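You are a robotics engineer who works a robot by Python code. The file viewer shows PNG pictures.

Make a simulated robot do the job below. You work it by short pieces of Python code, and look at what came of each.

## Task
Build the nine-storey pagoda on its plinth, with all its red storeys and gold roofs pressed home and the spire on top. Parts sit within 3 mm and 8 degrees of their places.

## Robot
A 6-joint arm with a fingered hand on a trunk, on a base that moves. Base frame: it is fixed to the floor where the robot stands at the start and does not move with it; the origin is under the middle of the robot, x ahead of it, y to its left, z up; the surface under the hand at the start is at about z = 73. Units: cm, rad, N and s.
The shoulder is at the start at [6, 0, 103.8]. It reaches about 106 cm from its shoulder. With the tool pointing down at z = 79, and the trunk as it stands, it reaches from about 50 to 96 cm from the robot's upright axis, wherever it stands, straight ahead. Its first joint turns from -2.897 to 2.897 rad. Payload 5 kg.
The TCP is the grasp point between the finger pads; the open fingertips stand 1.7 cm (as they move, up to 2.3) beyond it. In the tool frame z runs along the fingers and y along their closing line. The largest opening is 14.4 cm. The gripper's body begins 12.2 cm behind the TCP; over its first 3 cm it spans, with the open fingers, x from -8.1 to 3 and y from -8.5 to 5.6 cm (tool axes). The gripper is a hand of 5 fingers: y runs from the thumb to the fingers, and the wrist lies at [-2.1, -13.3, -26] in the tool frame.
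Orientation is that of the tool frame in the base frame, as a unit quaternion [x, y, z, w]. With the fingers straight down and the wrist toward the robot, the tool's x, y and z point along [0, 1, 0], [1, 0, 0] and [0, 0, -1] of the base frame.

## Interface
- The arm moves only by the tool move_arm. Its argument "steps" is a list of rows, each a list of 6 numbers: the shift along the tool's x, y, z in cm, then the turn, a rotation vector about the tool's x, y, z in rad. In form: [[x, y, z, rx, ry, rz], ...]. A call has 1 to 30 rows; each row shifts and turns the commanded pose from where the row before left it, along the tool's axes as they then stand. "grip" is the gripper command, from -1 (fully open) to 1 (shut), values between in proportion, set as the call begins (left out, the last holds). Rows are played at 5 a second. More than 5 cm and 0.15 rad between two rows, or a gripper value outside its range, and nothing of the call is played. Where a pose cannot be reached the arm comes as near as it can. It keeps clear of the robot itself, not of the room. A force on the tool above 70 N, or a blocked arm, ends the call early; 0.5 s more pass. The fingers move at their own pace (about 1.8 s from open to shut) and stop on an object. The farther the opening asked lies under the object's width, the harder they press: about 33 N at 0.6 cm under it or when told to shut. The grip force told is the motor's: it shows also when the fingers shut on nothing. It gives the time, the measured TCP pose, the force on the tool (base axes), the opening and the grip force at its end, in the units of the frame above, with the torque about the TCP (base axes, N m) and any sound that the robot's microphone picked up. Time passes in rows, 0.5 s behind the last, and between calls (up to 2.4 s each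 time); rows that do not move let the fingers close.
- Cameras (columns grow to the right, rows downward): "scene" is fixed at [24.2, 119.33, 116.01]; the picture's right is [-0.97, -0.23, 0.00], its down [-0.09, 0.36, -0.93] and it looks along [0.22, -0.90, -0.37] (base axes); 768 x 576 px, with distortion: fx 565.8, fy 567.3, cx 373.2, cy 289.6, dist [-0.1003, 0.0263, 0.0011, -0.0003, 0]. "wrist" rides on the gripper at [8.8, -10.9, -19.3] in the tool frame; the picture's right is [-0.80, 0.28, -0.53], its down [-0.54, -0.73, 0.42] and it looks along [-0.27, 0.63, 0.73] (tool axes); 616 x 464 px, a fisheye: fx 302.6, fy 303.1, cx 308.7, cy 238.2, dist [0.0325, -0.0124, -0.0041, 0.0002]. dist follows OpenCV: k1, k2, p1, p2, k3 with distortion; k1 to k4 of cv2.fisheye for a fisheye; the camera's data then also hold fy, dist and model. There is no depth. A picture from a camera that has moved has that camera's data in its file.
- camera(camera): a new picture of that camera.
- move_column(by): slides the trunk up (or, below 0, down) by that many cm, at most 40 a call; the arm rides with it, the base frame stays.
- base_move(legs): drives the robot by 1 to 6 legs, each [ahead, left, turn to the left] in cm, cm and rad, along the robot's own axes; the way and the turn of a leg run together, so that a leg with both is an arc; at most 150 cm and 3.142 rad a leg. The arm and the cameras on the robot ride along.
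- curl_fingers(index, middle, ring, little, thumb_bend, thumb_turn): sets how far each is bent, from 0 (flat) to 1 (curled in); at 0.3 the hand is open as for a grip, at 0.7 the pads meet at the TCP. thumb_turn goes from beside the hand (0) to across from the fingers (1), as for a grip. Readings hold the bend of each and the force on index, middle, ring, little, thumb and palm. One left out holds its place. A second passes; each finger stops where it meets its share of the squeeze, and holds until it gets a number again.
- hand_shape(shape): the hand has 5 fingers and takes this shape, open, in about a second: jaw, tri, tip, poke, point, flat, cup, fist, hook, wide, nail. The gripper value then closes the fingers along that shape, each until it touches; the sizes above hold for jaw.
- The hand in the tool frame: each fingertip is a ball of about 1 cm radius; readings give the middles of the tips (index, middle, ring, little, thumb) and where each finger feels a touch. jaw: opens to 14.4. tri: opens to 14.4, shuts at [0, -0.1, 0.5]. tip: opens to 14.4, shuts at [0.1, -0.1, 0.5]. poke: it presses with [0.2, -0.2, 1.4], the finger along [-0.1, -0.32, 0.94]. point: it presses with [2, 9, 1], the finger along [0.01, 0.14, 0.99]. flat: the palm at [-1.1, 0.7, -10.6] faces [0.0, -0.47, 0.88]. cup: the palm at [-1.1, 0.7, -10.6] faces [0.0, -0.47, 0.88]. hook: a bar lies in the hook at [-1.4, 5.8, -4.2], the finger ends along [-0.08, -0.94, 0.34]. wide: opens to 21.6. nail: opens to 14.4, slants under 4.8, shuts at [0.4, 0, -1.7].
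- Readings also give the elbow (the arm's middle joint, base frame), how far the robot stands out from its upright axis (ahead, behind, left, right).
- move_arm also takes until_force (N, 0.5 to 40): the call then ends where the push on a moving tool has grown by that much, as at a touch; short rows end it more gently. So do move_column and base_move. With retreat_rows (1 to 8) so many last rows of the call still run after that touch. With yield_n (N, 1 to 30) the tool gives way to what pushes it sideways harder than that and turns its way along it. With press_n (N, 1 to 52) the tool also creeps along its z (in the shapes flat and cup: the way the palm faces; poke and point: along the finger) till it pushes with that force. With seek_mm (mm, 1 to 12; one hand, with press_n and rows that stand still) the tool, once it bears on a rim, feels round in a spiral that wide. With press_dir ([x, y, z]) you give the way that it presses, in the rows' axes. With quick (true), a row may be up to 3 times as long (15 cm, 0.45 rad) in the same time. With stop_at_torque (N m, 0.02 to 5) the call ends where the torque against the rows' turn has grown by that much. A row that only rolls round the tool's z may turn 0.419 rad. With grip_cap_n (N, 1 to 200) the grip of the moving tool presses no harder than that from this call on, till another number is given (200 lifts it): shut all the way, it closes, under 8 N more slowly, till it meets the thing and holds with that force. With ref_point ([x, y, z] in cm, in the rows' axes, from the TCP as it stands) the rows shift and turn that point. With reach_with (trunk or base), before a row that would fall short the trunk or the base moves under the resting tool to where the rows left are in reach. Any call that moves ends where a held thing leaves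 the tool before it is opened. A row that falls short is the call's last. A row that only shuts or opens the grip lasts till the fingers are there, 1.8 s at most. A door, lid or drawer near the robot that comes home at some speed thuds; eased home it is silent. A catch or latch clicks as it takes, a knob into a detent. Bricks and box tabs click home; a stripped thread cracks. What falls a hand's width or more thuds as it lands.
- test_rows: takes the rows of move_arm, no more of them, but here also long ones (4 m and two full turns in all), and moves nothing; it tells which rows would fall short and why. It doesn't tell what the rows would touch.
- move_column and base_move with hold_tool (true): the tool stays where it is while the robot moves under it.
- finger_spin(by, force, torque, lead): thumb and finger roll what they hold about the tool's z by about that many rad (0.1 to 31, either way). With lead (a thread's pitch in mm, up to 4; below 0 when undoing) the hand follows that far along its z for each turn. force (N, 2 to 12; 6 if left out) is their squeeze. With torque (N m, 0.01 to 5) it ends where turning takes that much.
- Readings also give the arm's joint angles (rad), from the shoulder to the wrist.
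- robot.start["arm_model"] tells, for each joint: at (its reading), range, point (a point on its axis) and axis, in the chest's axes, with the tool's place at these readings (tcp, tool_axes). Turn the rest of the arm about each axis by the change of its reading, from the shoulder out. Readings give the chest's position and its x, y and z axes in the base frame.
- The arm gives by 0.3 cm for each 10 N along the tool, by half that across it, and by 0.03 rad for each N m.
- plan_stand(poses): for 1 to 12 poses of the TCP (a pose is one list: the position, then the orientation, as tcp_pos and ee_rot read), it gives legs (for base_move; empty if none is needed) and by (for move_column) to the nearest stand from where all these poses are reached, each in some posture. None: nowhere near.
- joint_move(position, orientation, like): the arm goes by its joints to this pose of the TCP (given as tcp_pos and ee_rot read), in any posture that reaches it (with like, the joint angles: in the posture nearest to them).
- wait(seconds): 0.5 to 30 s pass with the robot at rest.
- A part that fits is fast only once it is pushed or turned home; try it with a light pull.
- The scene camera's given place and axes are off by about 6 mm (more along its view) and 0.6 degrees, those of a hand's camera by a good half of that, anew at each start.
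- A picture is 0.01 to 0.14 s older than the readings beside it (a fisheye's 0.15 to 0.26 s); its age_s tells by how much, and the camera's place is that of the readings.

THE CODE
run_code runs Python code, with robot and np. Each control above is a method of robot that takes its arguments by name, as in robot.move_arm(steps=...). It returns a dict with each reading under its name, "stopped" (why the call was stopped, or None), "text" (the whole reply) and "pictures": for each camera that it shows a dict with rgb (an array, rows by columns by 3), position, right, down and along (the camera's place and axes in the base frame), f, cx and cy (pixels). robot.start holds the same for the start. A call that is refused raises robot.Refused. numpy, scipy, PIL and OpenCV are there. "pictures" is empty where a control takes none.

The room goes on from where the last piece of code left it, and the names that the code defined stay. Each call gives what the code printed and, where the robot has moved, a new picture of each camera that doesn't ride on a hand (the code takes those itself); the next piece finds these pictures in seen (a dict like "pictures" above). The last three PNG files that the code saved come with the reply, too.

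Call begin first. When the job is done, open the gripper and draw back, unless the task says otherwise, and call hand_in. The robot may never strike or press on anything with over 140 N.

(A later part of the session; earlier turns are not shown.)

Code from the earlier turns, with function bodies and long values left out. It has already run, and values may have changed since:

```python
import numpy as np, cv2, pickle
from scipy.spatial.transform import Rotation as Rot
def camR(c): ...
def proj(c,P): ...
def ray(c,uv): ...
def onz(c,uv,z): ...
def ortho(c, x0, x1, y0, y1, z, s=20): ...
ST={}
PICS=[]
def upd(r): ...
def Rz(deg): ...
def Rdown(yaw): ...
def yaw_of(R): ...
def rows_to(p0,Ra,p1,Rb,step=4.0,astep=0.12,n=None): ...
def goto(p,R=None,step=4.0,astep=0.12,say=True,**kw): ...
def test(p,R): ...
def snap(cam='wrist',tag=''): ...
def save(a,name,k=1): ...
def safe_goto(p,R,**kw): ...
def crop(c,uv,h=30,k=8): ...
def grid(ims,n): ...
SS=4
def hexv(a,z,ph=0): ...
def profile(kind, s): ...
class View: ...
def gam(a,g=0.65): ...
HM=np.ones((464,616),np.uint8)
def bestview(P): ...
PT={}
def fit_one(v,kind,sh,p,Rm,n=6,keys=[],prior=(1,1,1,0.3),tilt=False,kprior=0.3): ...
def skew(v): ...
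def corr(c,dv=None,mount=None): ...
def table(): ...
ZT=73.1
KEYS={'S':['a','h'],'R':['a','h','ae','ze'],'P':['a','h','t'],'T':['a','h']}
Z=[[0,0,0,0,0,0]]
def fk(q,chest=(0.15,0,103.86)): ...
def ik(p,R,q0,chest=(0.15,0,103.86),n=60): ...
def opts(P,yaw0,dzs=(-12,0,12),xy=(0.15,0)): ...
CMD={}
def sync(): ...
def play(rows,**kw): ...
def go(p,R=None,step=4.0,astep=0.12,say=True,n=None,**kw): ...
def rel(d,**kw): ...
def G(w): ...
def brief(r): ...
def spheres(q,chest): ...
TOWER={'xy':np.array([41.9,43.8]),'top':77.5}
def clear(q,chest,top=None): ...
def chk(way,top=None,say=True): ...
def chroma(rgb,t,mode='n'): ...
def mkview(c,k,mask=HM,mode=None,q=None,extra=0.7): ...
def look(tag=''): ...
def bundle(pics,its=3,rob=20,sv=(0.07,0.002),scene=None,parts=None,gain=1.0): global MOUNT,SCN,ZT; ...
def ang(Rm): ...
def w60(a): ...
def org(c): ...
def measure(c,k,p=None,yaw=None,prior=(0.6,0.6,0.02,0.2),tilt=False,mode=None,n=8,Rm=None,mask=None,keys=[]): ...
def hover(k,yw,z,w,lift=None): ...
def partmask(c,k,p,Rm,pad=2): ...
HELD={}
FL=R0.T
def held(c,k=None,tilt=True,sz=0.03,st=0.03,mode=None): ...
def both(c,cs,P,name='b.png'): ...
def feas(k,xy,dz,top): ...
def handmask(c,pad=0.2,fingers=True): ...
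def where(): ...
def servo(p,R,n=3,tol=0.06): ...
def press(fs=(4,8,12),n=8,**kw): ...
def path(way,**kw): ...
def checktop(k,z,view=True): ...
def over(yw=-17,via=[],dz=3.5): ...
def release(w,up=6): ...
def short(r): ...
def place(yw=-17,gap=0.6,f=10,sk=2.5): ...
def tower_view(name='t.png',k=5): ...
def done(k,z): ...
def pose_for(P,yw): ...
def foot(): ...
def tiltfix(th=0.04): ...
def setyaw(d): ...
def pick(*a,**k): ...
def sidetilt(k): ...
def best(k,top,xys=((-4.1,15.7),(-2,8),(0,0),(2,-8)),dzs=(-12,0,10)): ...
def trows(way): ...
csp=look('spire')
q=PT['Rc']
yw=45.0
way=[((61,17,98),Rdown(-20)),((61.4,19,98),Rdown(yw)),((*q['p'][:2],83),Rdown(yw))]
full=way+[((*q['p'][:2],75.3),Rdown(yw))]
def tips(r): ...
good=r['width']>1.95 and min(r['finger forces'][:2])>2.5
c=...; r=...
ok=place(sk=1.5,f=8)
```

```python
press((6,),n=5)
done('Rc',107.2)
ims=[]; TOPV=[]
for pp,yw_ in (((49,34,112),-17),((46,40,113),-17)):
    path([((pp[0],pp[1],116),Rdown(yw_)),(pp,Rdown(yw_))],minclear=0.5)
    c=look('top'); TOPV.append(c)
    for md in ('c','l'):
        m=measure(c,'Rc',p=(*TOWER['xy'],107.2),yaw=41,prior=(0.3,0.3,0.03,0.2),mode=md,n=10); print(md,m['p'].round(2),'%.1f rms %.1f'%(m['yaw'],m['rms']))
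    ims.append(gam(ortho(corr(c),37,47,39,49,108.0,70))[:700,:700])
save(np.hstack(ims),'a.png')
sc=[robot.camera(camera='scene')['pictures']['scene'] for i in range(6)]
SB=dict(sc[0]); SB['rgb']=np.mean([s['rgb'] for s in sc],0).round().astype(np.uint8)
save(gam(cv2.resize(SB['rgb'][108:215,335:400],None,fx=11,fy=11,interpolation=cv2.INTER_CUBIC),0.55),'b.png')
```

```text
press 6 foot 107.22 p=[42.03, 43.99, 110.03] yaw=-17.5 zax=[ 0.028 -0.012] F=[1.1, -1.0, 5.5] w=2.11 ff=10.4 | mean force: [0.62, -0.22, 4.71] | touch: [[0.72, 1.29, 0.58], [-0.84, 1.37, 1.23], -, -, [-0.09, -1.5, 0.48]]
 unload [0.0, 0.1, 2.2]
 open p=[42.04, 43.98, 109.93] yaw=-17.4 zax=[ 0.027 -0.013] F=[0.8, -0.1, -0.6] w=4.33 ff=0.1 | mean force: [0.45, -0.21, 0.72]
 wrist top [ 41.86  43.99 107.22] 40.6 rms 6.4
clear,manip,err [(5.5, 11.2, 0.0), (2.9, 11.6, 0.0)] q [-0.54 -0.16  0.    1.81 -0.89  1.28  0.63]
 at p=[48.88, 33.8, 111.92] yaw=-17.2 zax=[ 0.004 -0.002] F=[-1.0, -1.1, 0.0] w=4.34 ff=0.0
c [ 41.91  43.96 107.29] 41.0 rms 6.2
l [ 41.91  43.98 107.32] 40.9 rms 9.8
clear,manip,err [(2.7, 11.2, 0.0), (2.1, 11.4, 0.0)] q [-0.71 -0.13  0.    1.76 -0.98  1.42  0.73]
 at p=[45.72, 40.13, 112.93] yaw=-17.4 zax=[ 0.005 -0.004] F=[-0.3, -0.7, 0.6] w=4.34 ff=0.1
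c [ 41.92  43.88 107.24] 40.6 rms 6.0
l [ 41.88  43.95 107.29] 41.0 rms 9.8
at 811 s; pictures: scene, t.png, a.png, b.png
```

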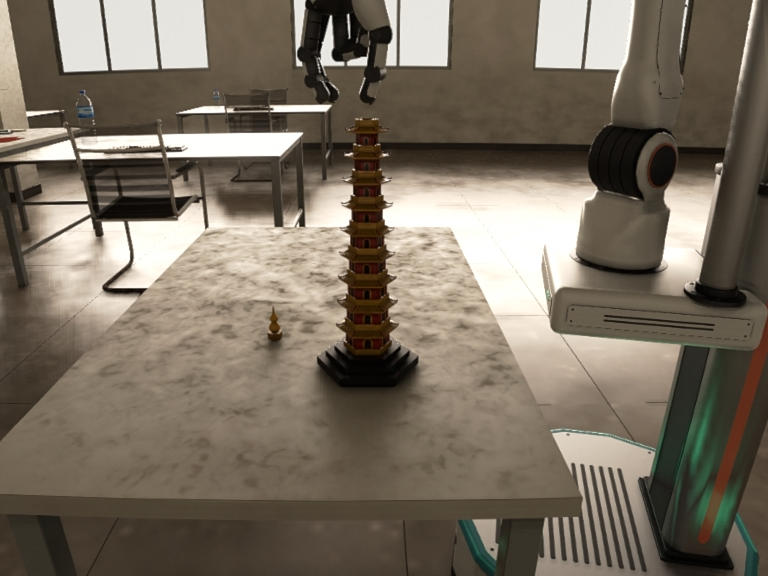

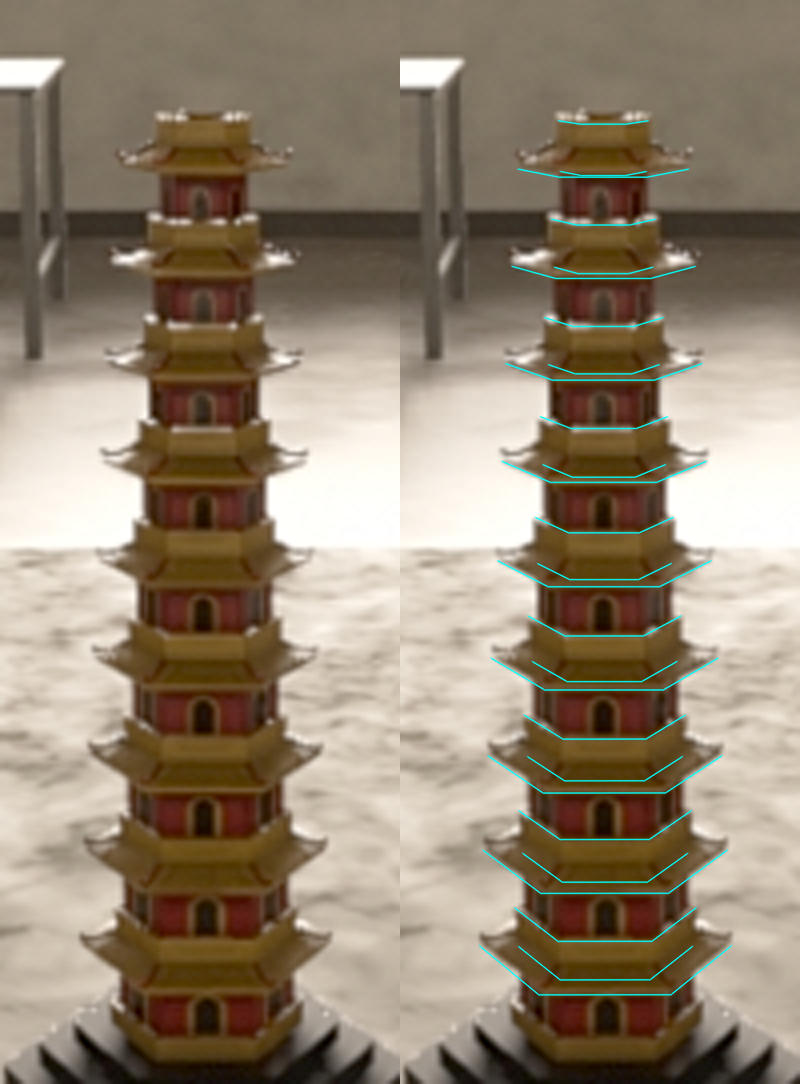

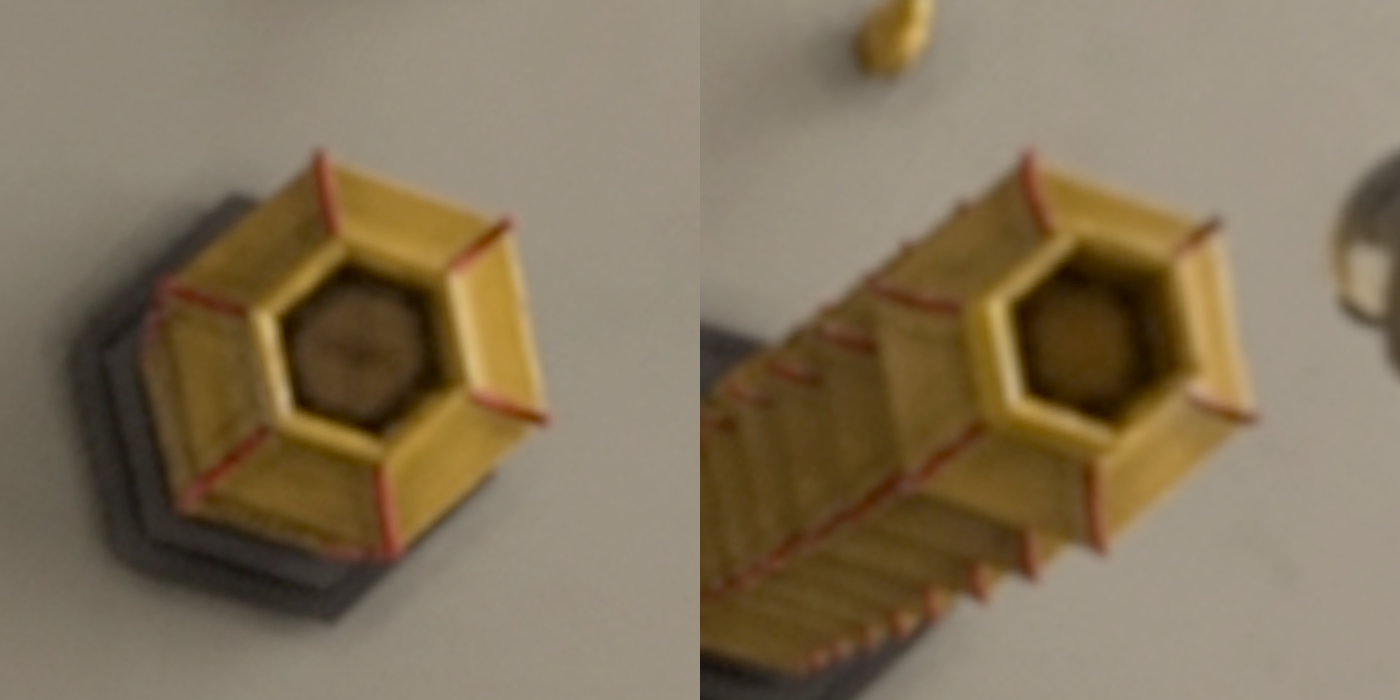

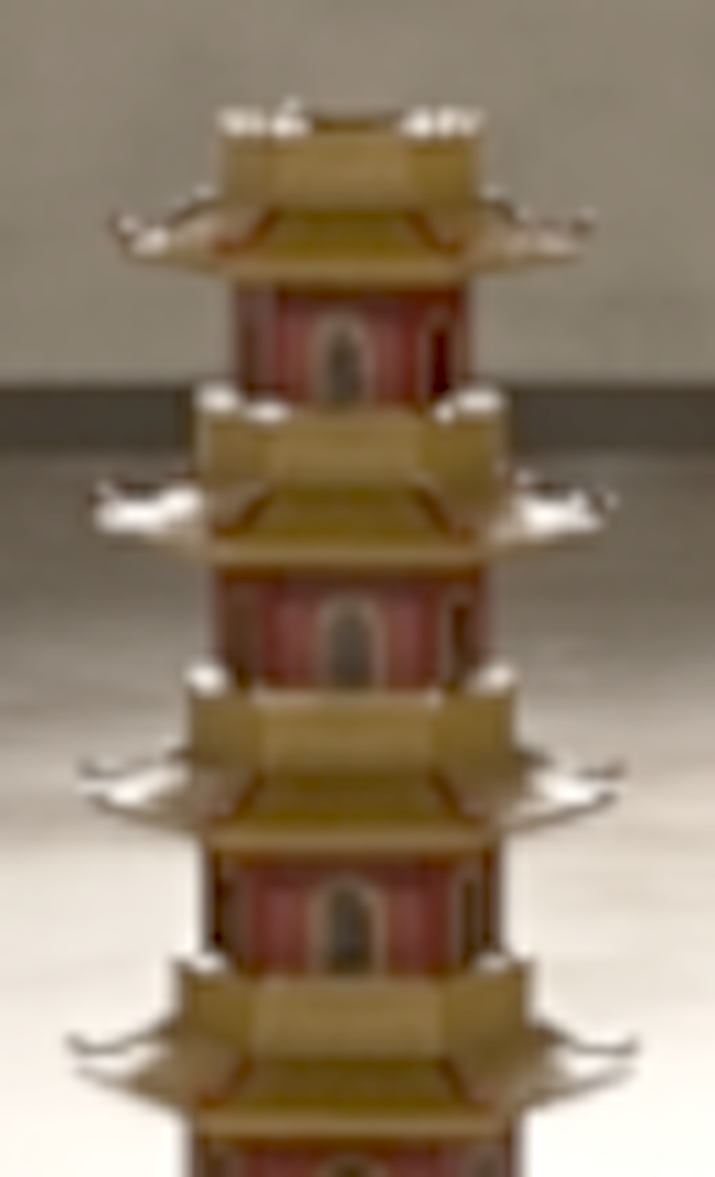

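```python
SPR=[(0.55,1.15),(0.72,1.5),(0.86,1.85),(0.89,2.15),(0.8,2.55),(0.55,2.9),(0.43,3.1),(0.55,3.4),(0.65,3.75),(0.55,4.1),(0.28,4.55),(0.14,5.2),(0.06,5.9)]
_labels=View.labels if not hasattr(View,'_l0') else View._l0
View._l0=_labels
def labels2(s,kind,sh,p,Rm,L=None,base=0):
    L=s._l0(kind,sh,p,Rm,L,base)
    if kind=='T':
        t=np.linspace(0,2*np.pi,20,endpoint=False); ks=sh.get('ks',1.0); kr=sh.get('kr',1.0)
        rings=[np.round((s.pj(np.c_[kr*r*np.cos(t),kr*r*np.sin(t),np.full(20,sh['h']+(z-1.15)*ks)]@Rm.T+p)*SS-0.5)*16).astype(np.int32) for r,z in SPR]
        for i in range(len(rings)-1): cv2.fillConvexPoly(L,cv2.convexHull(np.vstack(rings[i:i+2])),20+(0 if i<2 else 1 if i<6 else 2),cv2.LINE_8,4)
    return L
View.labels=labels2
PT['spire']['sh']=dict(a=1.05,h=1.15,ks=1.0,kr=1.0); KEYS['T']=['a','h','ks','kr']
def sview(c,p,Rm,mask,mode): return View(corr(c),p+Rm@[0,0,2.7],3.8,mask,mode=mode)
def sshow(v,sh,p,Rm,size=350):
    im=v.show('T',sh,p,Rm,size); L=cv2.resize((v.labels('T',sh,p,Rm)>0).astype(np.uint8),(size,size),interpolation=cv2.INTER_NEAREST)
    cv2.drawContours(im,cv2.findContours(L,cv2.RETR_EXTERNAL,cv2.CHAIN_APPROX_NONE)[0],-1,(255,0,255),1); return im
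ims=[]; q=PT['spire']
for c in [PICS[0],PICS[1],PICS[11],PICS[25],csp,SB]:
    w=c['model']=='fisheye'; mk=(c.get('mask',HM) if w else None); res=[]
    for y0 in (0,20,40):
        v=sview(c,q['p'],Rz(y0),mk,'m' if w else 'c')
        p,Rm,sh,H=fit_one(v,'T',q['sh'],q['p'],Rz(y0),n=9,prior=(0.5,0.5,0.03,0.5),keys=['ks','kr'],kprior=0.05); res.append((v.rms,p,Rm,sh))
    b=min(res,key=lambda x:x[0]); print(c.get('id'),'%.2f'%b[0],b[1].round(2),'%.1f'%(ang(b[2])%60),{k:round(float(x),2) for k,x in b[3].items()}); ims.append(sshow(v,b[3],b[1],b[2]))
save(grid(ims,3),'a.png')
```

```text
0 4.49 [59.36 39.   72.95] 57.2 {'a': 1.05, 'h': 1.15, 'ks': 1.0, 'kr': 1.04}
1 4.79 [59.46 38.77 72.95] 59.8 {'a': 1.05, 'h': 1.15, 'ks': 0.99, 'kr': 1.03}
11 5.58 [59.31 38.73 72.95] 0.4 {'a': 1.05, 'h': 1.15, 'ks': 1.02, 'kr': 1.06}
25 3.88 [59.32 38.55 72.95] 55.8 {'a': 1.05, 'h': 1.15, 'ks': 0.98, 'kr': 1.04}
222 4.71 [59.26 38.67 72.95] 59.2 {'a': 1.05, 'h': 1.15, 'ks': 1.03, 'kr': 1.02}
None 3.04 [59.3  38.83 72.95] 54.5 {'a': 1.05, 'h': 1.15, 'ks': 0.96, 'kr': 1.0}
at 811 s; pictures: a.png
```

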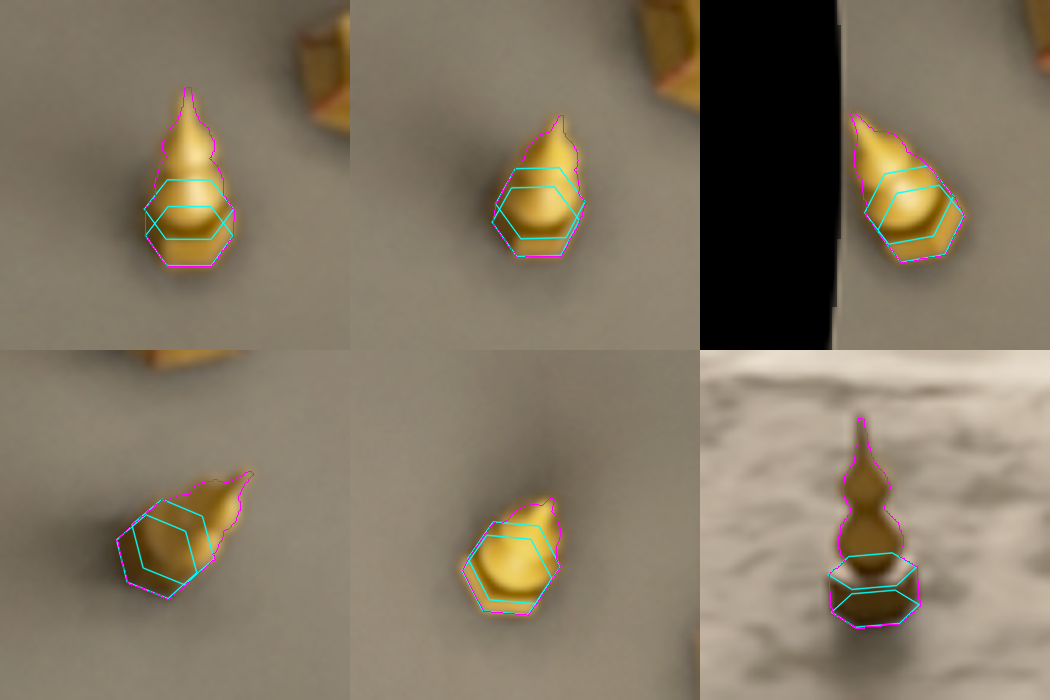

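```python
q['p']=np.array([59.3,38.72,ZT]); q['yaw']=58.3; q['sh'].update(kr=1.02)
yw=118.0
way=[((47,39,117),Rdown(-17)),((60,32,116),Rdown(20)),((62,33,110),Rdown(75)),((61,37,98),Rdown(yw)),((*q['p'][:2],84),Rdown(yw))]
full=way+[((*q['p'][:2],75.7),Rdown(yw))]
chk(full)
def smeas(c,p,Rm,tilt=False,sz=0.03,syaw=0.15,fingers=False):
    w=c['model']=='fisheye'; mk=handmask(corr(c),fingers=fingers) if w else handmask(corr(c),pad=0)
    v=sview(c,p,Rm,mk,'m' if w else 'c')
    p,Rm,sh,H=fit_one(v,'T',PT['spire']['sh'],p,Rm,n=9,prior=(0.3,0.3,sz,syaw)+((0.1,0.1) if tilt else ()),tilt=tilt)
    return dict(p=p,R=Rm,yaw=ang(Rm),rms=v.rms,im=sshow(v,sh,p,Rm,400),H=H)
if trows(full):
    path(way,minclear=1.5); CMD['p']=ST['p'].copy(); ims=[]
    for z in (81.5,78.5,76.3):
        r=rel((0,0,z-ST['p'][2]),step=0.4,until_force=3,say=False,grip=G(4.0))
        if r['stopped']: print(short(r)); break
        o2,Rm,c=where(); m=smeas(c,q['p'],Rz(q['yaw']),fingers=z>77); o,Rt=org(c); ims.append(m['im'])
        d=m['p']-o-Rt@np.array([0,0.22,0]); d[2]=0
        print(z,m['p'].round(2),'yaw %.1f rms %.1f'%(m['yaw'],m['rms']),'off',d.round(2),'z',o2[2].round(2),'lean',Rm[:2,2].round(3))
        if np.linalg.norm(d)>0.8: break
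        rel(d*0.9,say=False)
    save(np.hstack(ims),'a.png')
```

```text
clear,manip,err [(4.1, 11.1, 0.0), (6.0, 10.2, 0.0), (13.9, 8.7, 0.0), (9.3, 6.8, 0.0), (7.4, 7.3, 0.0), (7.4, 8.9, 0.0)] q [-0.19  0.9   0.    1.25  0.2   1.53 -2.6 ]
every row is in reach
clear,manip,err [(4.1, 11.1, 0.0), (6.0, 10.2, 0.0), (13.9, 8.7, 0.0), (9.3, 6.8, 0.0), (7.4, 7.3, 0.0)] q [-0.19  0.79  0.    1.22  0.12  1.67 -2.57]
 at p=[59.1, 38.57, 83.93] yaw=117.7 zax=[ 0.001 -0.004] F=[0.4, -0.2, -0.6] w=4.34 ff=0.0
81.5 [59.23 38.74 72.95] yaw 57.1 rms 6.1 off [0.15 0.09 0.  ] z 81.56 lean [ 0.001 -0.004]
78.5 [59.06 38.8  72.95] yaw 56.8 rms 6.5 off [-0.01 -0.06  0.  ] z 78.55 lean [-0.    -0.005]
76.3 [59.24 38.94 72.95] yaw 58.3 rms 6.1 off [-0.02  0.06  0.  ] z 76.3 lean [ 0.001 -0.004]
at 828 s; pictures: scene, a.png
```

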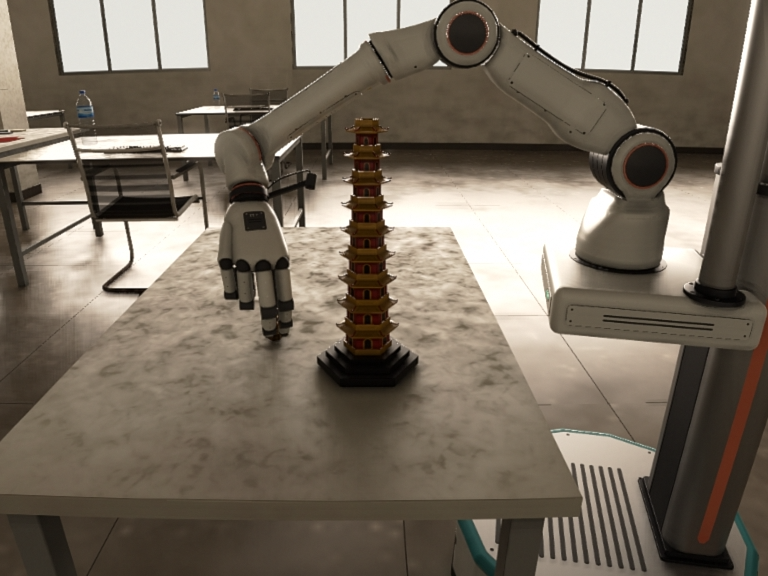

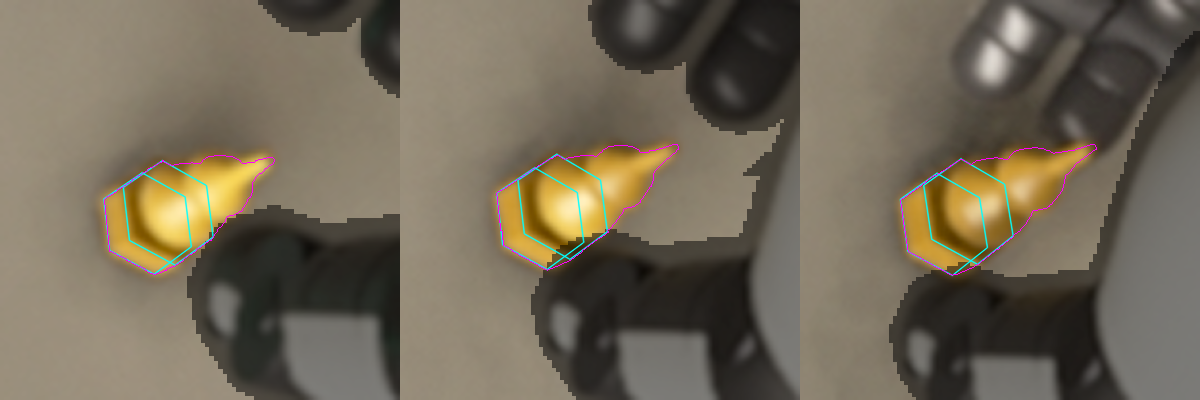

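```python
rel((0,0,75.8-76.3),step=0.15,say=False)
r=play(Z*3,grip=G(2.4),grip_cap_n=3); print(short(r),r['fingertips'][0],r['fingertips'][1],r['fingertips'][4])
o2,Rm,c=where(); m0=smeas(c,q['p'],Rz(q['yaw'])); o,Rt=org(c); print((Rt.T@(m0['p']-o)).round(2),m0['yaw'],o2[2])
t0=Rt.T@(m0['p']-o)
if abs(t0[0])>0.07 or abs(t0[1]-0.22)>0.08:
    d=Rt@np.array([t0[0],t0[1]-0.22,0]); rel(d*0.9,say=False)
r=play(Z*6,grip=1,grip_cap_n=3); print(short(r),r['fingertips'][0],r['fingertips'][1],r['fingertips'][4],r['finger forces'])
c=look(); m1=smeas(c,m0['p'],m0['R'],tilt=True); o,Rt=org(c); print((Rt.T@(m1['p']-o)).round(2),m1['yaw'],(Rt.T@m1['R'][:,2]).round(3))
save(np.hstack([m0['im'],m1['im']]),'a.png')
```

```text
p=[59.44, 38.68, 75.71] yaw=117.8 zax=[ 0.001 -0.004] F=[0.1, 0.3, 0.0] w=2.21 ff=0.0 | mean force: [0.25, 0.01, -0.13] [1.2, 2.16, 0.64] [-1.29, 2.18, 0.56] [0.03, -2.25, 0.52]
[-0.04  0.25  2.94] 58.11714197115931 75.80098671338769
p=[59.45, 38.64, 75.73] yaw=117.8 zax=[ 0.001 -0.004] F=[0.3, 0.1, 0.0] w=0.92 ff=3.0 | mean force: [-0.21, -0.06, 0.28] | touch: [[0.72, 0.9, 0.83], [-0.67, 0.97, 1.08], -, -, [-0.01, -0.86, 0.74]] [1.2, 1.46, 0.58] [-1.18, 1.57, 0.61] [-0.07, -1.74, 0.4] [2.5, 1.4, 0.0, 0.0, 3.0, 0.0]
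[-0.09  0.14  2.95] 55.1332594144441 [ 0.007  0.057 -0.998]
at 833 s; pictures: scene, a.png
```

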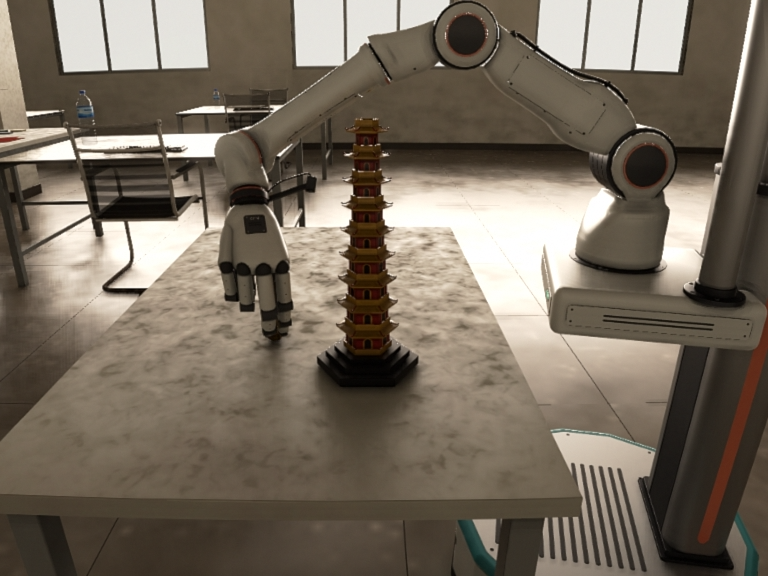

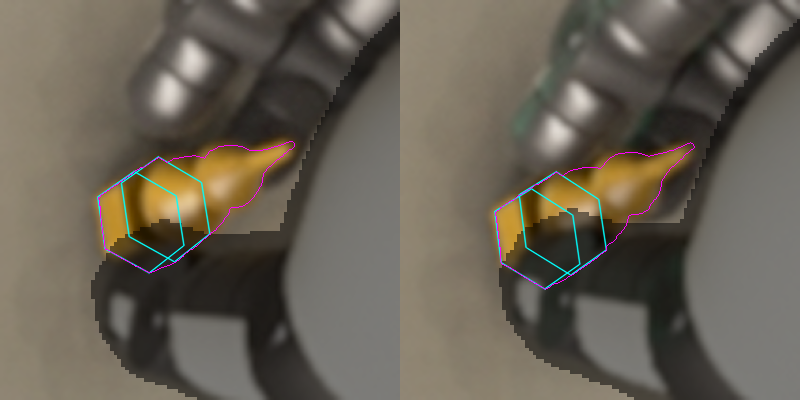

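```python
r=play(Z*3,grip=G(2.0)); 
o2,Rm,c=where(); m0=smeas(c,q['p'],Rz(q['yaw'])); o,Rt=org(c); t0=Rt.T@(m0['p']-o); print(t0.round(2),m0['yaw'],o2[2],r['width'])
d=Rt@np.array([t0[0],t0[1]-0.2,0]); d[2]=-0.25; rel(d*[0.8,0.8,1],say=False)
r=play(Z*6,grip=1,grip_cap_n=3); print(short(r),r['finger forces'])
r=play(Z*4,grip=1,grip_cap_n=8); print(short(r),r['fingertips'][0],r['fingertips'][1],r['fingertips'][4],r['finger forces'])
o2,Rm,c=where(); o,Rt=org(c); m1=smeas(c,m0['p'],m0['R'],tilt=True); print((Rt.T@(m1['p']-o)).round(2),m1['yaw'],(Rt.T@m1['R'][:,2]).round(3),o2[2])
tz=o2[2]-ZT
r=rel((0,0,0.5),step=0.15,say=False); r=upd(robot.wait(seconds=3)); print(short(r),r['finger forces'])
o2,Rm,c=where(); o,Rt=org(c); m2=smeas(c,o+Rt@np.array([0,0.15,tz]),m0['R'],tilt=True); print((Rt.T@(m2['p']-o)).round(2),m2['yaw'],(Rt.T@m2['R'][:,2]).round(3),o2[2])
save(np.hstack([m0['im'],m1['im'],m2['im']]),'a.png')
```

```text
[-0.07  0.26  2.95] 59.585942294684756 75.816021508154 1.97
p=[59.41, 38.66, 75.56] yaw=117.8 zax=[ 0.001 -0.004] F=[0.3, 0.2, 0.7] w=1.11 ff=2.7 | mean force: [0.07, -0.17, 0.63] | touch: [[0.72, 0.93, 0.59], [-0.65, 1.2, 1.15], -, -, [0.03, -0.63, 0.57]] [0.9, 2.4, 0.0, 0.0, 3.0, 0.0]
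p=[59.41, 38.66, 75.56] yaw=117.8 zax=[ 0.001 -0.004] F=[0.1, 0.0, 0.1] w=1.21 ff=7.5 | mean force: [0.15, 0.44, 0.7] | touch: [[0.76, 1.05, 0.6], [-0.67, 1.1, 1.02], -, -, [0.01, -0.67, 0.43]] [1.17, 1.6, 0.49] [-1.25, 1.55, 0.53] [0.09, -1.64, 0.41] [3.1, 3.9, 0.0, 0.0, 6.9, 0.0]
[0.04 0.15 2.54] 52.913777954948095 [-0.009  0.058 -0.998] 75.50979170390092
p=[59.31, 38.57, 76.13] yaw=117.8 zax=[ 0.001 -0.004] F=[0.4, -0.2, -0.8] w=1.26 ff=5.9 | mean force: [0.03, 0.07, -0.13] | touch: [[0.7, 0.96, 0.49], [-0.73, 0.97, 0.78], -, -, [0.05, -0.74, 0.5]] [2.0, 2.8, 0.1, 0.0, 5.3, 0.0]
[0.06 0.12 2.56] 54.338599723391965 [-0.015  0.064 -0.998] 76.07316366848306
at 844 s; pictures: scene, a.png
```

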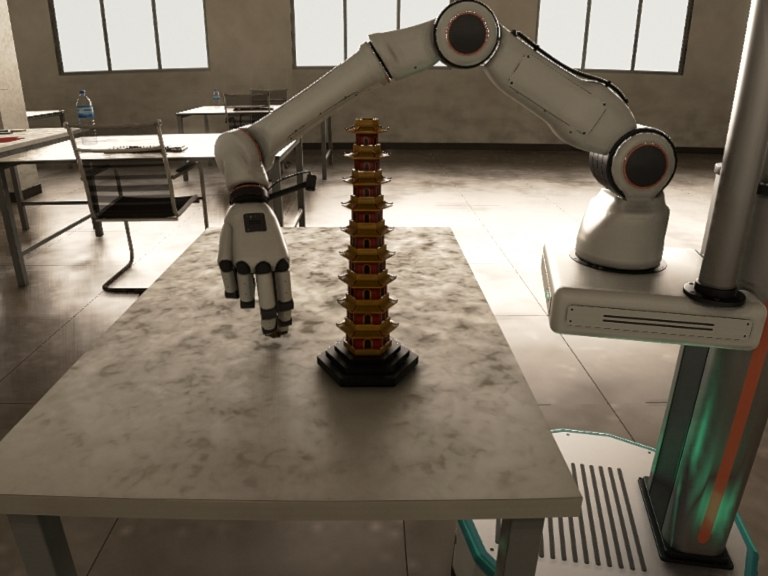

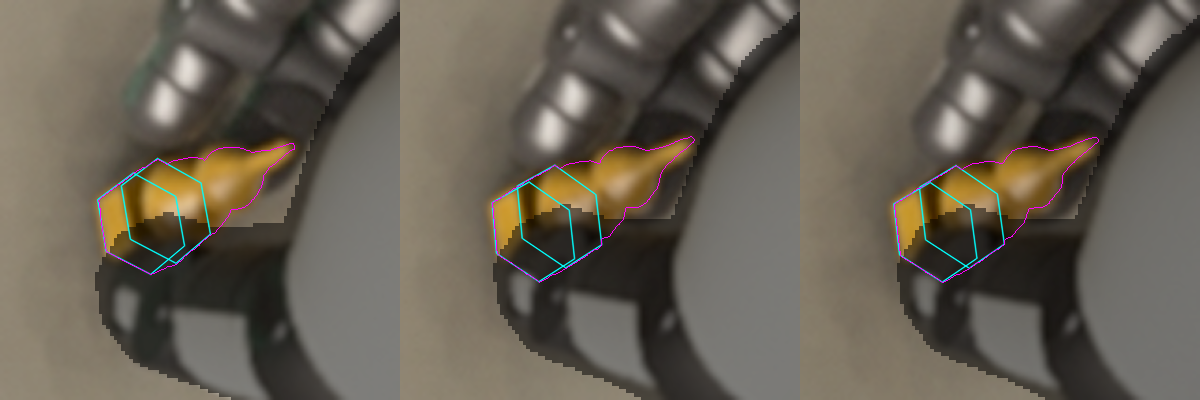

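```python
for d in ((2,0,0.3),(-2,0,0),(0,0,1.5),(0,0,-1)): r=rel(d,step=2,say=False,grip_cap_n=10); print(r['width'],tips(r),r['finger forces'])
HELD.update(k='spire',t=np.array([0.03,0.17,tz]),R=Rot.from_rotvec([0,0,np.radians(1.0)]).as_matrix()@FL)
def sheld(tilt=True):
    c=look(); o,Rt=org(c); m=smeas(c,o+Rt@HELD['t'],Rt@HELD['R'],tilt=tilt)
    print(' spire t',(Rt.T@(m['p']-o)).round(2),'rot',np.degrees(Rot.from_matrix(Rt.T@m['R']@FL.T).as_rotvec()).round(1),'rms %.1f'%m['rms']); return m
m=sheld(); ims=[m['im']]
if r['width']>1.0 and min(r['finger forces'][:2])>1:
    for w in [((*q['p'][:2],85),Rdown(yw)),((61,37,98),Rdown(yw)),((62,33,110),Rdown(75)),((60,32,117),Rdown(20)),((52,36,117),Rdown(-16))]:
        path([w],step=2.5,astep=0.1,minclear=3); r=ST['r']
        if r['width']<0.9 or 'touch:' not in r['text']: raise RuntimeError('slip')
    m=sheld(); ims.append(m['im']); m=sheld(False); ims.append(m['im'])
    over(dz=3.2); CMD['p']=ST['p'].copy()
    p,R=pose_for((*TOWER['xy'],TOWER['top']+1.0),-18.5); go(p,R,say=False); servo(p,R)
    c=look(); cs=snap('scene')
    save(gam(np.hstack([crop(c,proj(corr(c),ST['p']-[0,0,1.5])[0],50,7),crop(cs,proj(corr(cs),(*TOWER['xy'],111.8))[0],35,10)])),'b.png')
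save(np.hstack(ims),'a.png')
```

```text
1.1  [[0.68, 1.01, 0.66], [-0.66, 1.06, 0.83], -, -, [0.01, -0.72, 0.57]] [3.2, 2.9, 0.1, 0.0, 6.0, 0.1]
1.18  [[0.7, 0.97, 0.4], [-0.67, 0.97, 0.77], -, -, [0.01, -0.68, 0.52]] [3.6, 3.2, 0.0, 0.0, 6.6, 0.1]
1.06  [[0.7, 0.9, 0.61], [-0.7, 1.05, 0.79], -, -, [0.02, -0.71, 0.49]] [3.3, 3.3, 0.0, 0.1, 5.5, 0.0]
1.06  [[0.65, 0.91, 0.63], [-0.68, 1.06, 0.84], -, -, [-0.01, -0.78, 0.44]] [3.2, 3.4, 0.0, 0.0, 5.5, 0.0]
 spire t [0.1  0.13 2.57] rot [2.3 1.8 3.4] rms 6.7
clear,manip,err [(7.4, 8.9, 0.0)] q [-0.19  0.78  0.    1.22  0.11  1.68 -2.57]
 at p=[59.52, 38.65, 84.94] yaw=117.8 zax=[ 0.005 -0.005] F=[-0.5, 0.4, 1.2] w=1.18 ff=7.4 | touch: [[0.67, 0.9, 0.47], [-0.64, 0.97, 0.89], -, -, [0.05, -0.72, 0.46]]
clear,manip,err [(7.7, 6.9, 0.0)] q [-0.16  0.74  0.    0.96 -0.08  2.05 -2.6 ]
 at p=[61.14, 37.03, 97.99] yaw=117.8 zax=[ 0.003 -0.005] F=[0.2, 1.4, -0.4] w=1.03 ff=7.7 | touch: [[0.69, 0.94, 0.6], [-0.7, 1.01, 0.81], -, -, [-0.03, -0.65, 0.63]]
clear,manip,err [(9.8, 7.2, 0.0)] q [-0.07  0.41  0.    1.18  0.13  1.63 -1.8 ]
 at p=[62.05, 33.11, 110.09] yaw=74.9 zax=[ 0.001 -0.004] F=[0.5, 0.9, -0.5] w=1.04 ff=7.3 | touch: [[0.66, 1.01, 0.59], [-0.72, 0.97, 0.57], -, -, [0.0, -0.7, 0.68]]
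clear,manip,err [(14.2, 9.0, 0.0)] q [-0.21  0.07  0.    1.44 -0.22  1.16 -0.48]
 at p=[59.95, 31.98, 117.14] yaw=19.7 zax=[ 0.005 -0.006] F=[0.1, -0.5, 0.2] w=1.04 ff=6.2 | touch: [[0.84, 1.08, 0.63], [-0.57, 1.06, 0.67], -, -, [0.08, -0.66, 0.58]]
clear,manip,err [(6.9, 10.2, 0.0)] q [-0.54 -0.05  0.    1.58 -0.9   1.41  0.5 ]
 at p=[52.06, 36.07, 117.11] yaw=-16.3 zax=[ 0.002 -0.003] F=[0.3, 0.9, 0.0] w=1.14 ff=6.7 | touch: [[0.73, 0.91, 0.46], [-0.64, 1.04, 0.75], -, -, [-0.06, -0.75, 0.6]]
 spire t [0.04 0.21 2.56] rot [ 2.7  2.3 -2.1] rms 5.1
 spire t [-0.02  0.27  2.55] rot [-0.   0.  -1.2] rms 5.5
clear,manip,err [(4.0, 10.8, 0.0)] q [-0.85 -0.14  0.    1.71 -1.06  1.56  0.75]
 at p=[41.93, 44.13, 114.91] yaw=-16.3 zax=[-0.002 -0.004] F=[-0.1, -0.5, 0.0] w=1.09 ff=7.1 | touch: [[0.76, 0.94, 0.66], [-0.56, 1.01, 0.69], -, -, [-0.01, -0.71, 0.58]]
 servo off [-0.01 -0.07 -0.22] dyaw 0.0 lean [-0.001 -0.004]
 servo off [-0.08  0.03 -0.06] dyaw 0.0 lean [-0.001 -0.004]
 servo off [ 0.05  0.07 -0.06] dyaw 0.1 lean [-0.001 -0.005]
at 865 s; pictures: scene, b.png, a.png
```

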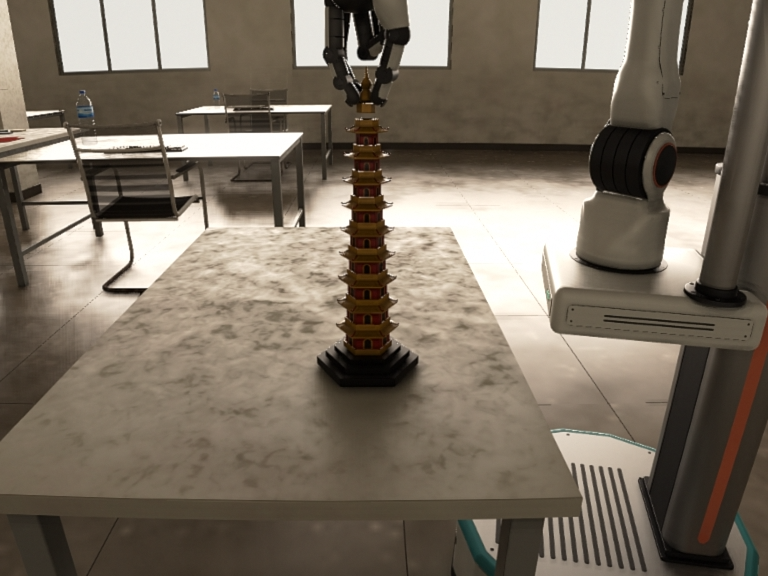

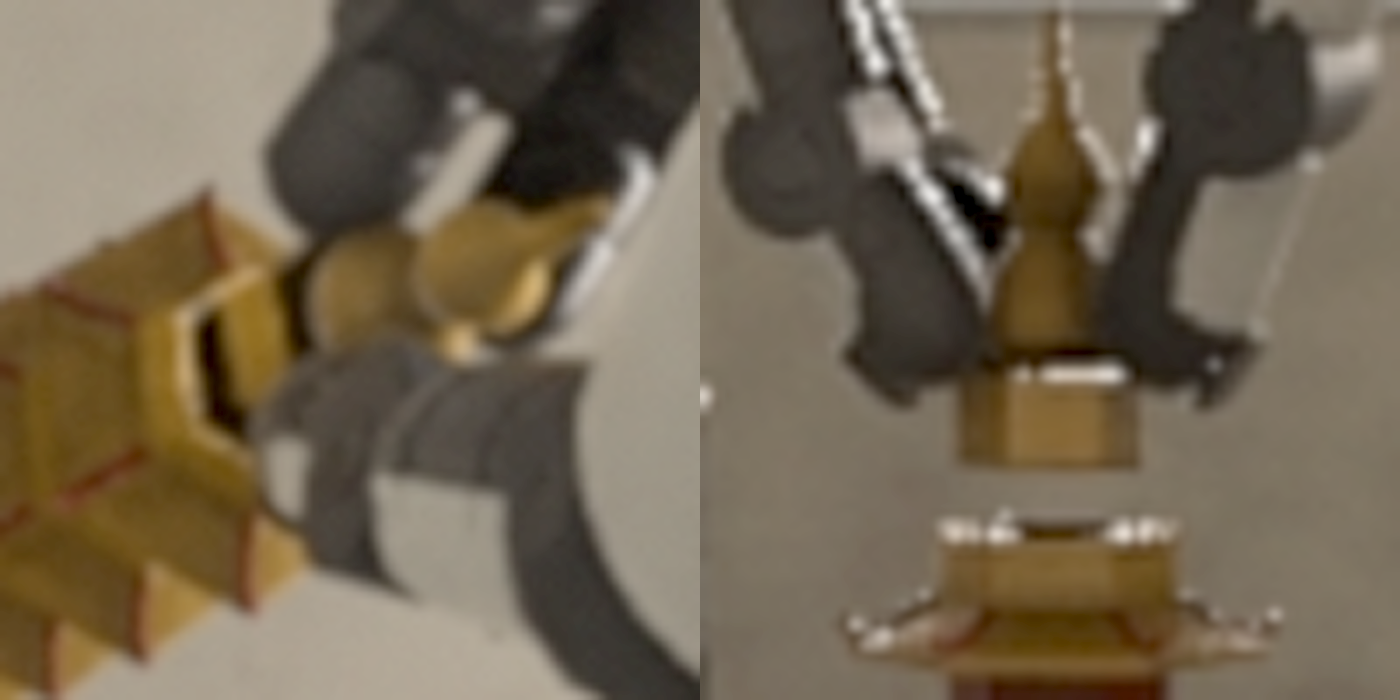

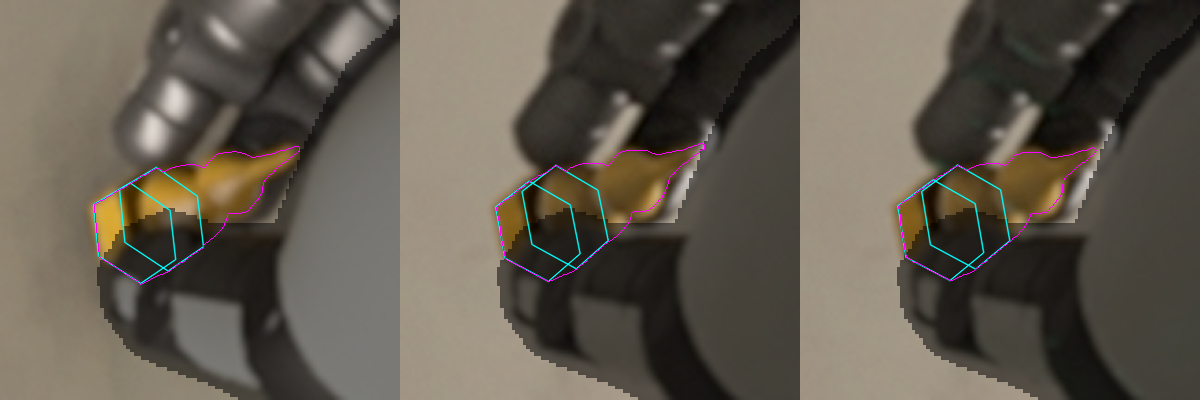

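```python
TOWER['xy']=np.array([41.94,43.95]); HELD['t'][:2]=(0.02,0.21); setyaw(-2.7)
p,R=pose_for((*TOWER['xy'],TOWER['top']+0.7),-19); go(p,R,say=False); servo(p,R)
c=look(); cs=snap('scene'); print(short(ST['r']))
save(gam(np.hstack([crop(c,proj(corr(c),ST['p']-[0,0,1.5])[0],50,7),crop(cs,proj(corr(cs),(*TOWER['xy'],111.5))[0],35,10)])),'b.png')
```

```text
servo off [-0.05  0.13 -0.21] dyaw -0.2 lean [ 0.003 -0.005]
 servo off [0.01 0.04 0.01] dyaw 0.3 lean [ 0.002 -0.007]
p=[41.78, 44.03, 112.51] yaw=-22.0 zax=[ 0.002 -0.006] F=[0.8, 0.0, 0.0] w=1.13 ff=7.1 | mean force: [0.39, -0.16, -0.21] | touch: [[0.66, 0.93, 0.55], [-0.69, 1.02, 0.51], -, -, [0.03, -0.66, 0.63]]
at 868 s; pictures: scene, b.png
```

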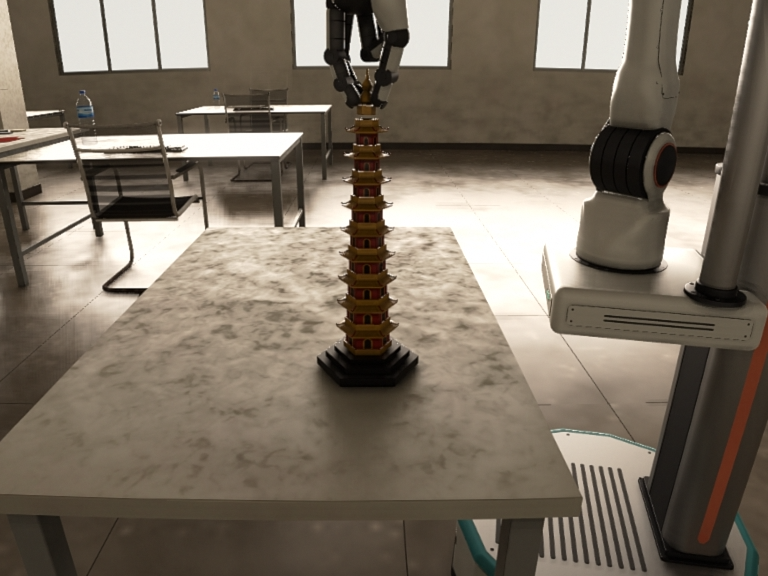

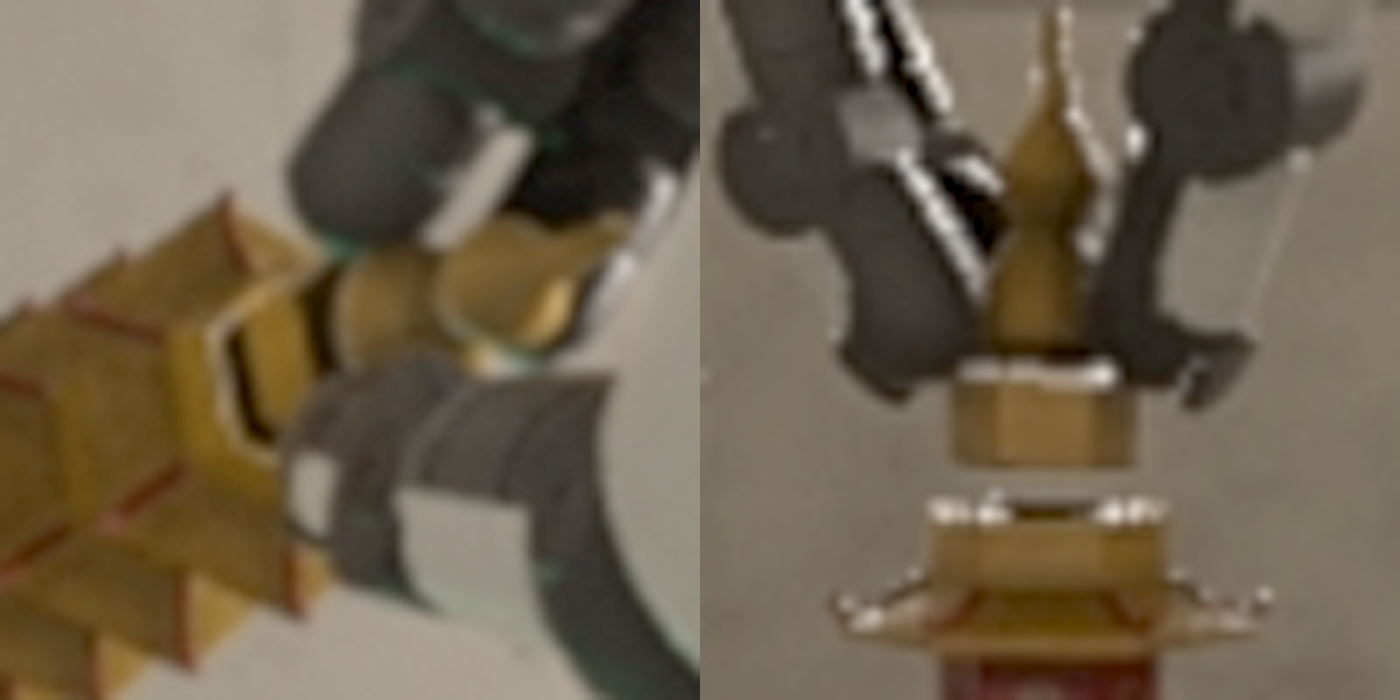

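```python
go(CMD['p']+[-0.08,-0.02,0],Rz(-1.2)@CMD['R'],say=False)
r=rel((0,0,-1.9),step=0.07,until_force=2.5,say=False); print('foot %.2f (top %.2f)'%(foot(),TOWER['top']),short(r))
ok='snap' in r['text']
if not ok:
    if foot()>TOWER['top']-0.5:
        r=play(Z*3,press_n=6,seek_mm=1.5); print('seek foot %.2f'%foot(),short(r)); ok='snap' in r['text']
    else: ok=press((5,),n=7)
print(ok)
c=look(); cs=snap('scene')
save(gam(np.hstack([crop(c,proj(corr(c),ST['p']-[0,0,1.5])[0],50,7),crop(cs,proj(corr(cs),(*TOWER['xy'],110.5))[0],35,10)])),'b.png')
```

```text
foot 108.63 (top 109.35) p=[41.63, 43.95, 111.19] yaw=-23.0 zax=[ 0.003 -0.008] F=[0.1, 0.6, 0.2] w=1.18 ff=7.2 STOP:stopped in row 23: the force on the tool changed by as much as was asked; the commanded pose now lies on the row's line, as far along as the tool got | touch: [[0.71, 1.02, 0.58], [-0.68, 1.04, 0.67], -, -, [0.03, -0.68, 0.6]]
 press 5 foot 108.62 p=[41.65, 43.93, 111.18] yaw=-23.0 zax=[ 0.004 -0.009] F=[1.0, -0.7, 3.6] w=0.98 ff=10.2 | mean force: [0.26, -0.23, 4.62] | touch: [[0.85, 0.94, 0.62], [-0.79, 1.13, 1.18], -, -, [0.05, -0.71, 0.69]] | heard: snap
True
at 875 s; pictures: scene, b.png
```

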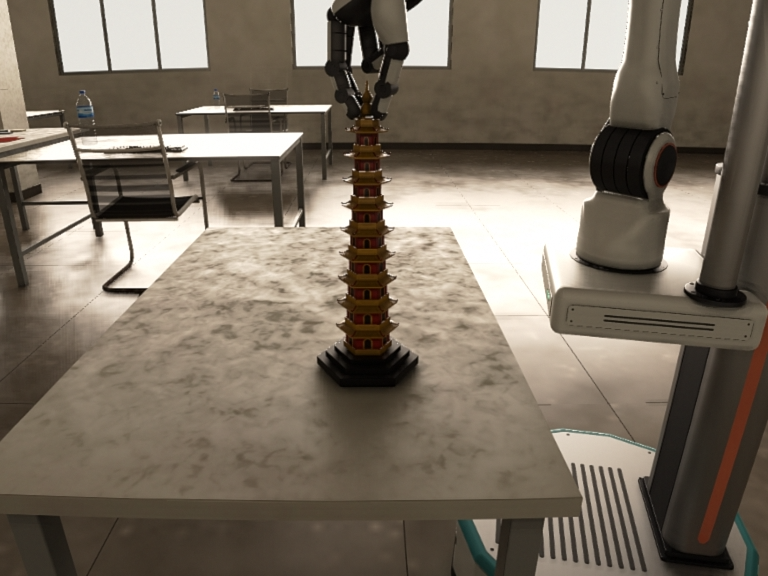

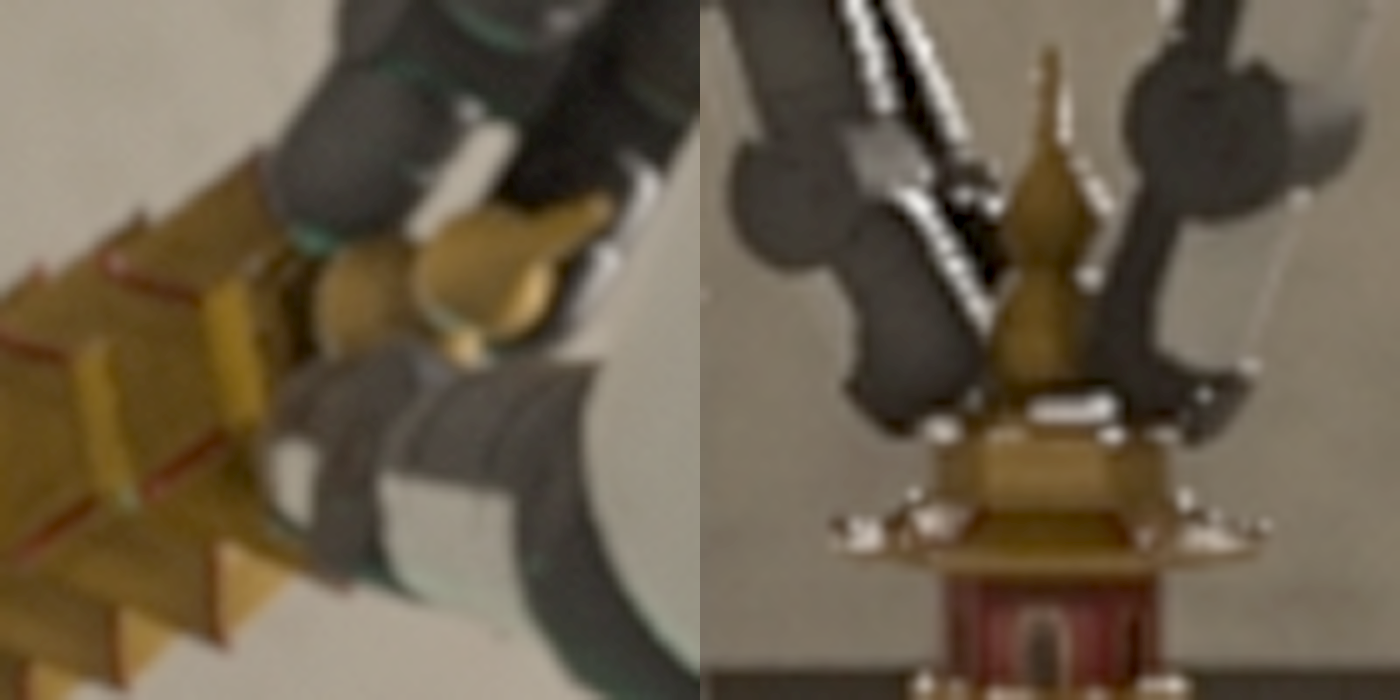

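```python
sync(); release(5.0,up=9); print(short(ST['r']))
TOWER['top']=114.6
path([((49,34,121),Rdown(-17))],minclear=1.5); c1=look('fin')
path([((58,26,118),Rdown(-10))],minclear=2); c2=look('fin')
sc=[robot.camera(camera='scene')['pictures']['scene'] for i in range(8)]
SB=dict(sc[0]); SB['rgb']=np.mean([s['rgb'] for s in sc],0).round().astype(np.uint8)
a=gam(cv2.resize(SB['rgb'][72:232,328:408],None,fx=7,fy=7,interpolation=cv2.INTER_CUBIC),0.6); b=gam(cv2.resize(SB['rgb'][232:392,328:408],None,fx=7,fy=7,interpolation=cv2.INTER_CUBIC),0.6)
save(np.hstack([a,b]),'b.png')
save(gam(np.hstack([crop(c,proj(corr(c),(*TOWER['xy'],108))[0],70,5) for c in (c1,c2)])),'a.png')
```

```text
unload [-0.6, 0.3, 1.3]
 open p=[41.62, 43.95, 111.16] yaw=-23.0 zax=[ 0.001 -0.009] F=[-0.2, 0.8, -0.2] w=5.1 ff=0.0 | mean force: [0.05, -0.05, 0.34]
p=[41.74, 44.09, 120.07] yaw=-23.1 zax=[ 0.002 -0.006] F=[-0.5, 0.5, 0.5] w=5.1 ff=0.1
clear,manip,err [(4.1, 10.4, 0.0)] q [-0.54 -0.13  0.    1.56 -0.93  1.52  0.43]
 at p=[49.04, 33.78, 121.04] yaw=-17.0 zax=[-0.005  0.004] F=[0.4, -0.7, -0.5] w=5.1 ff=0.1
clear,manip,err [(6.8, 10.3, 0.0)] q [-0.24 -0.02  0.    1.52 -0.63  1.24  0.14]
 at p=[58.08, 25.65, 118.14] yaw=-10.0 zax=[-0.007  0.005] F=[-0.1, -0.4, 0.2] w=5.1 ff=0.1
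at 883 s; pictures: scene, b.png, a.png
```

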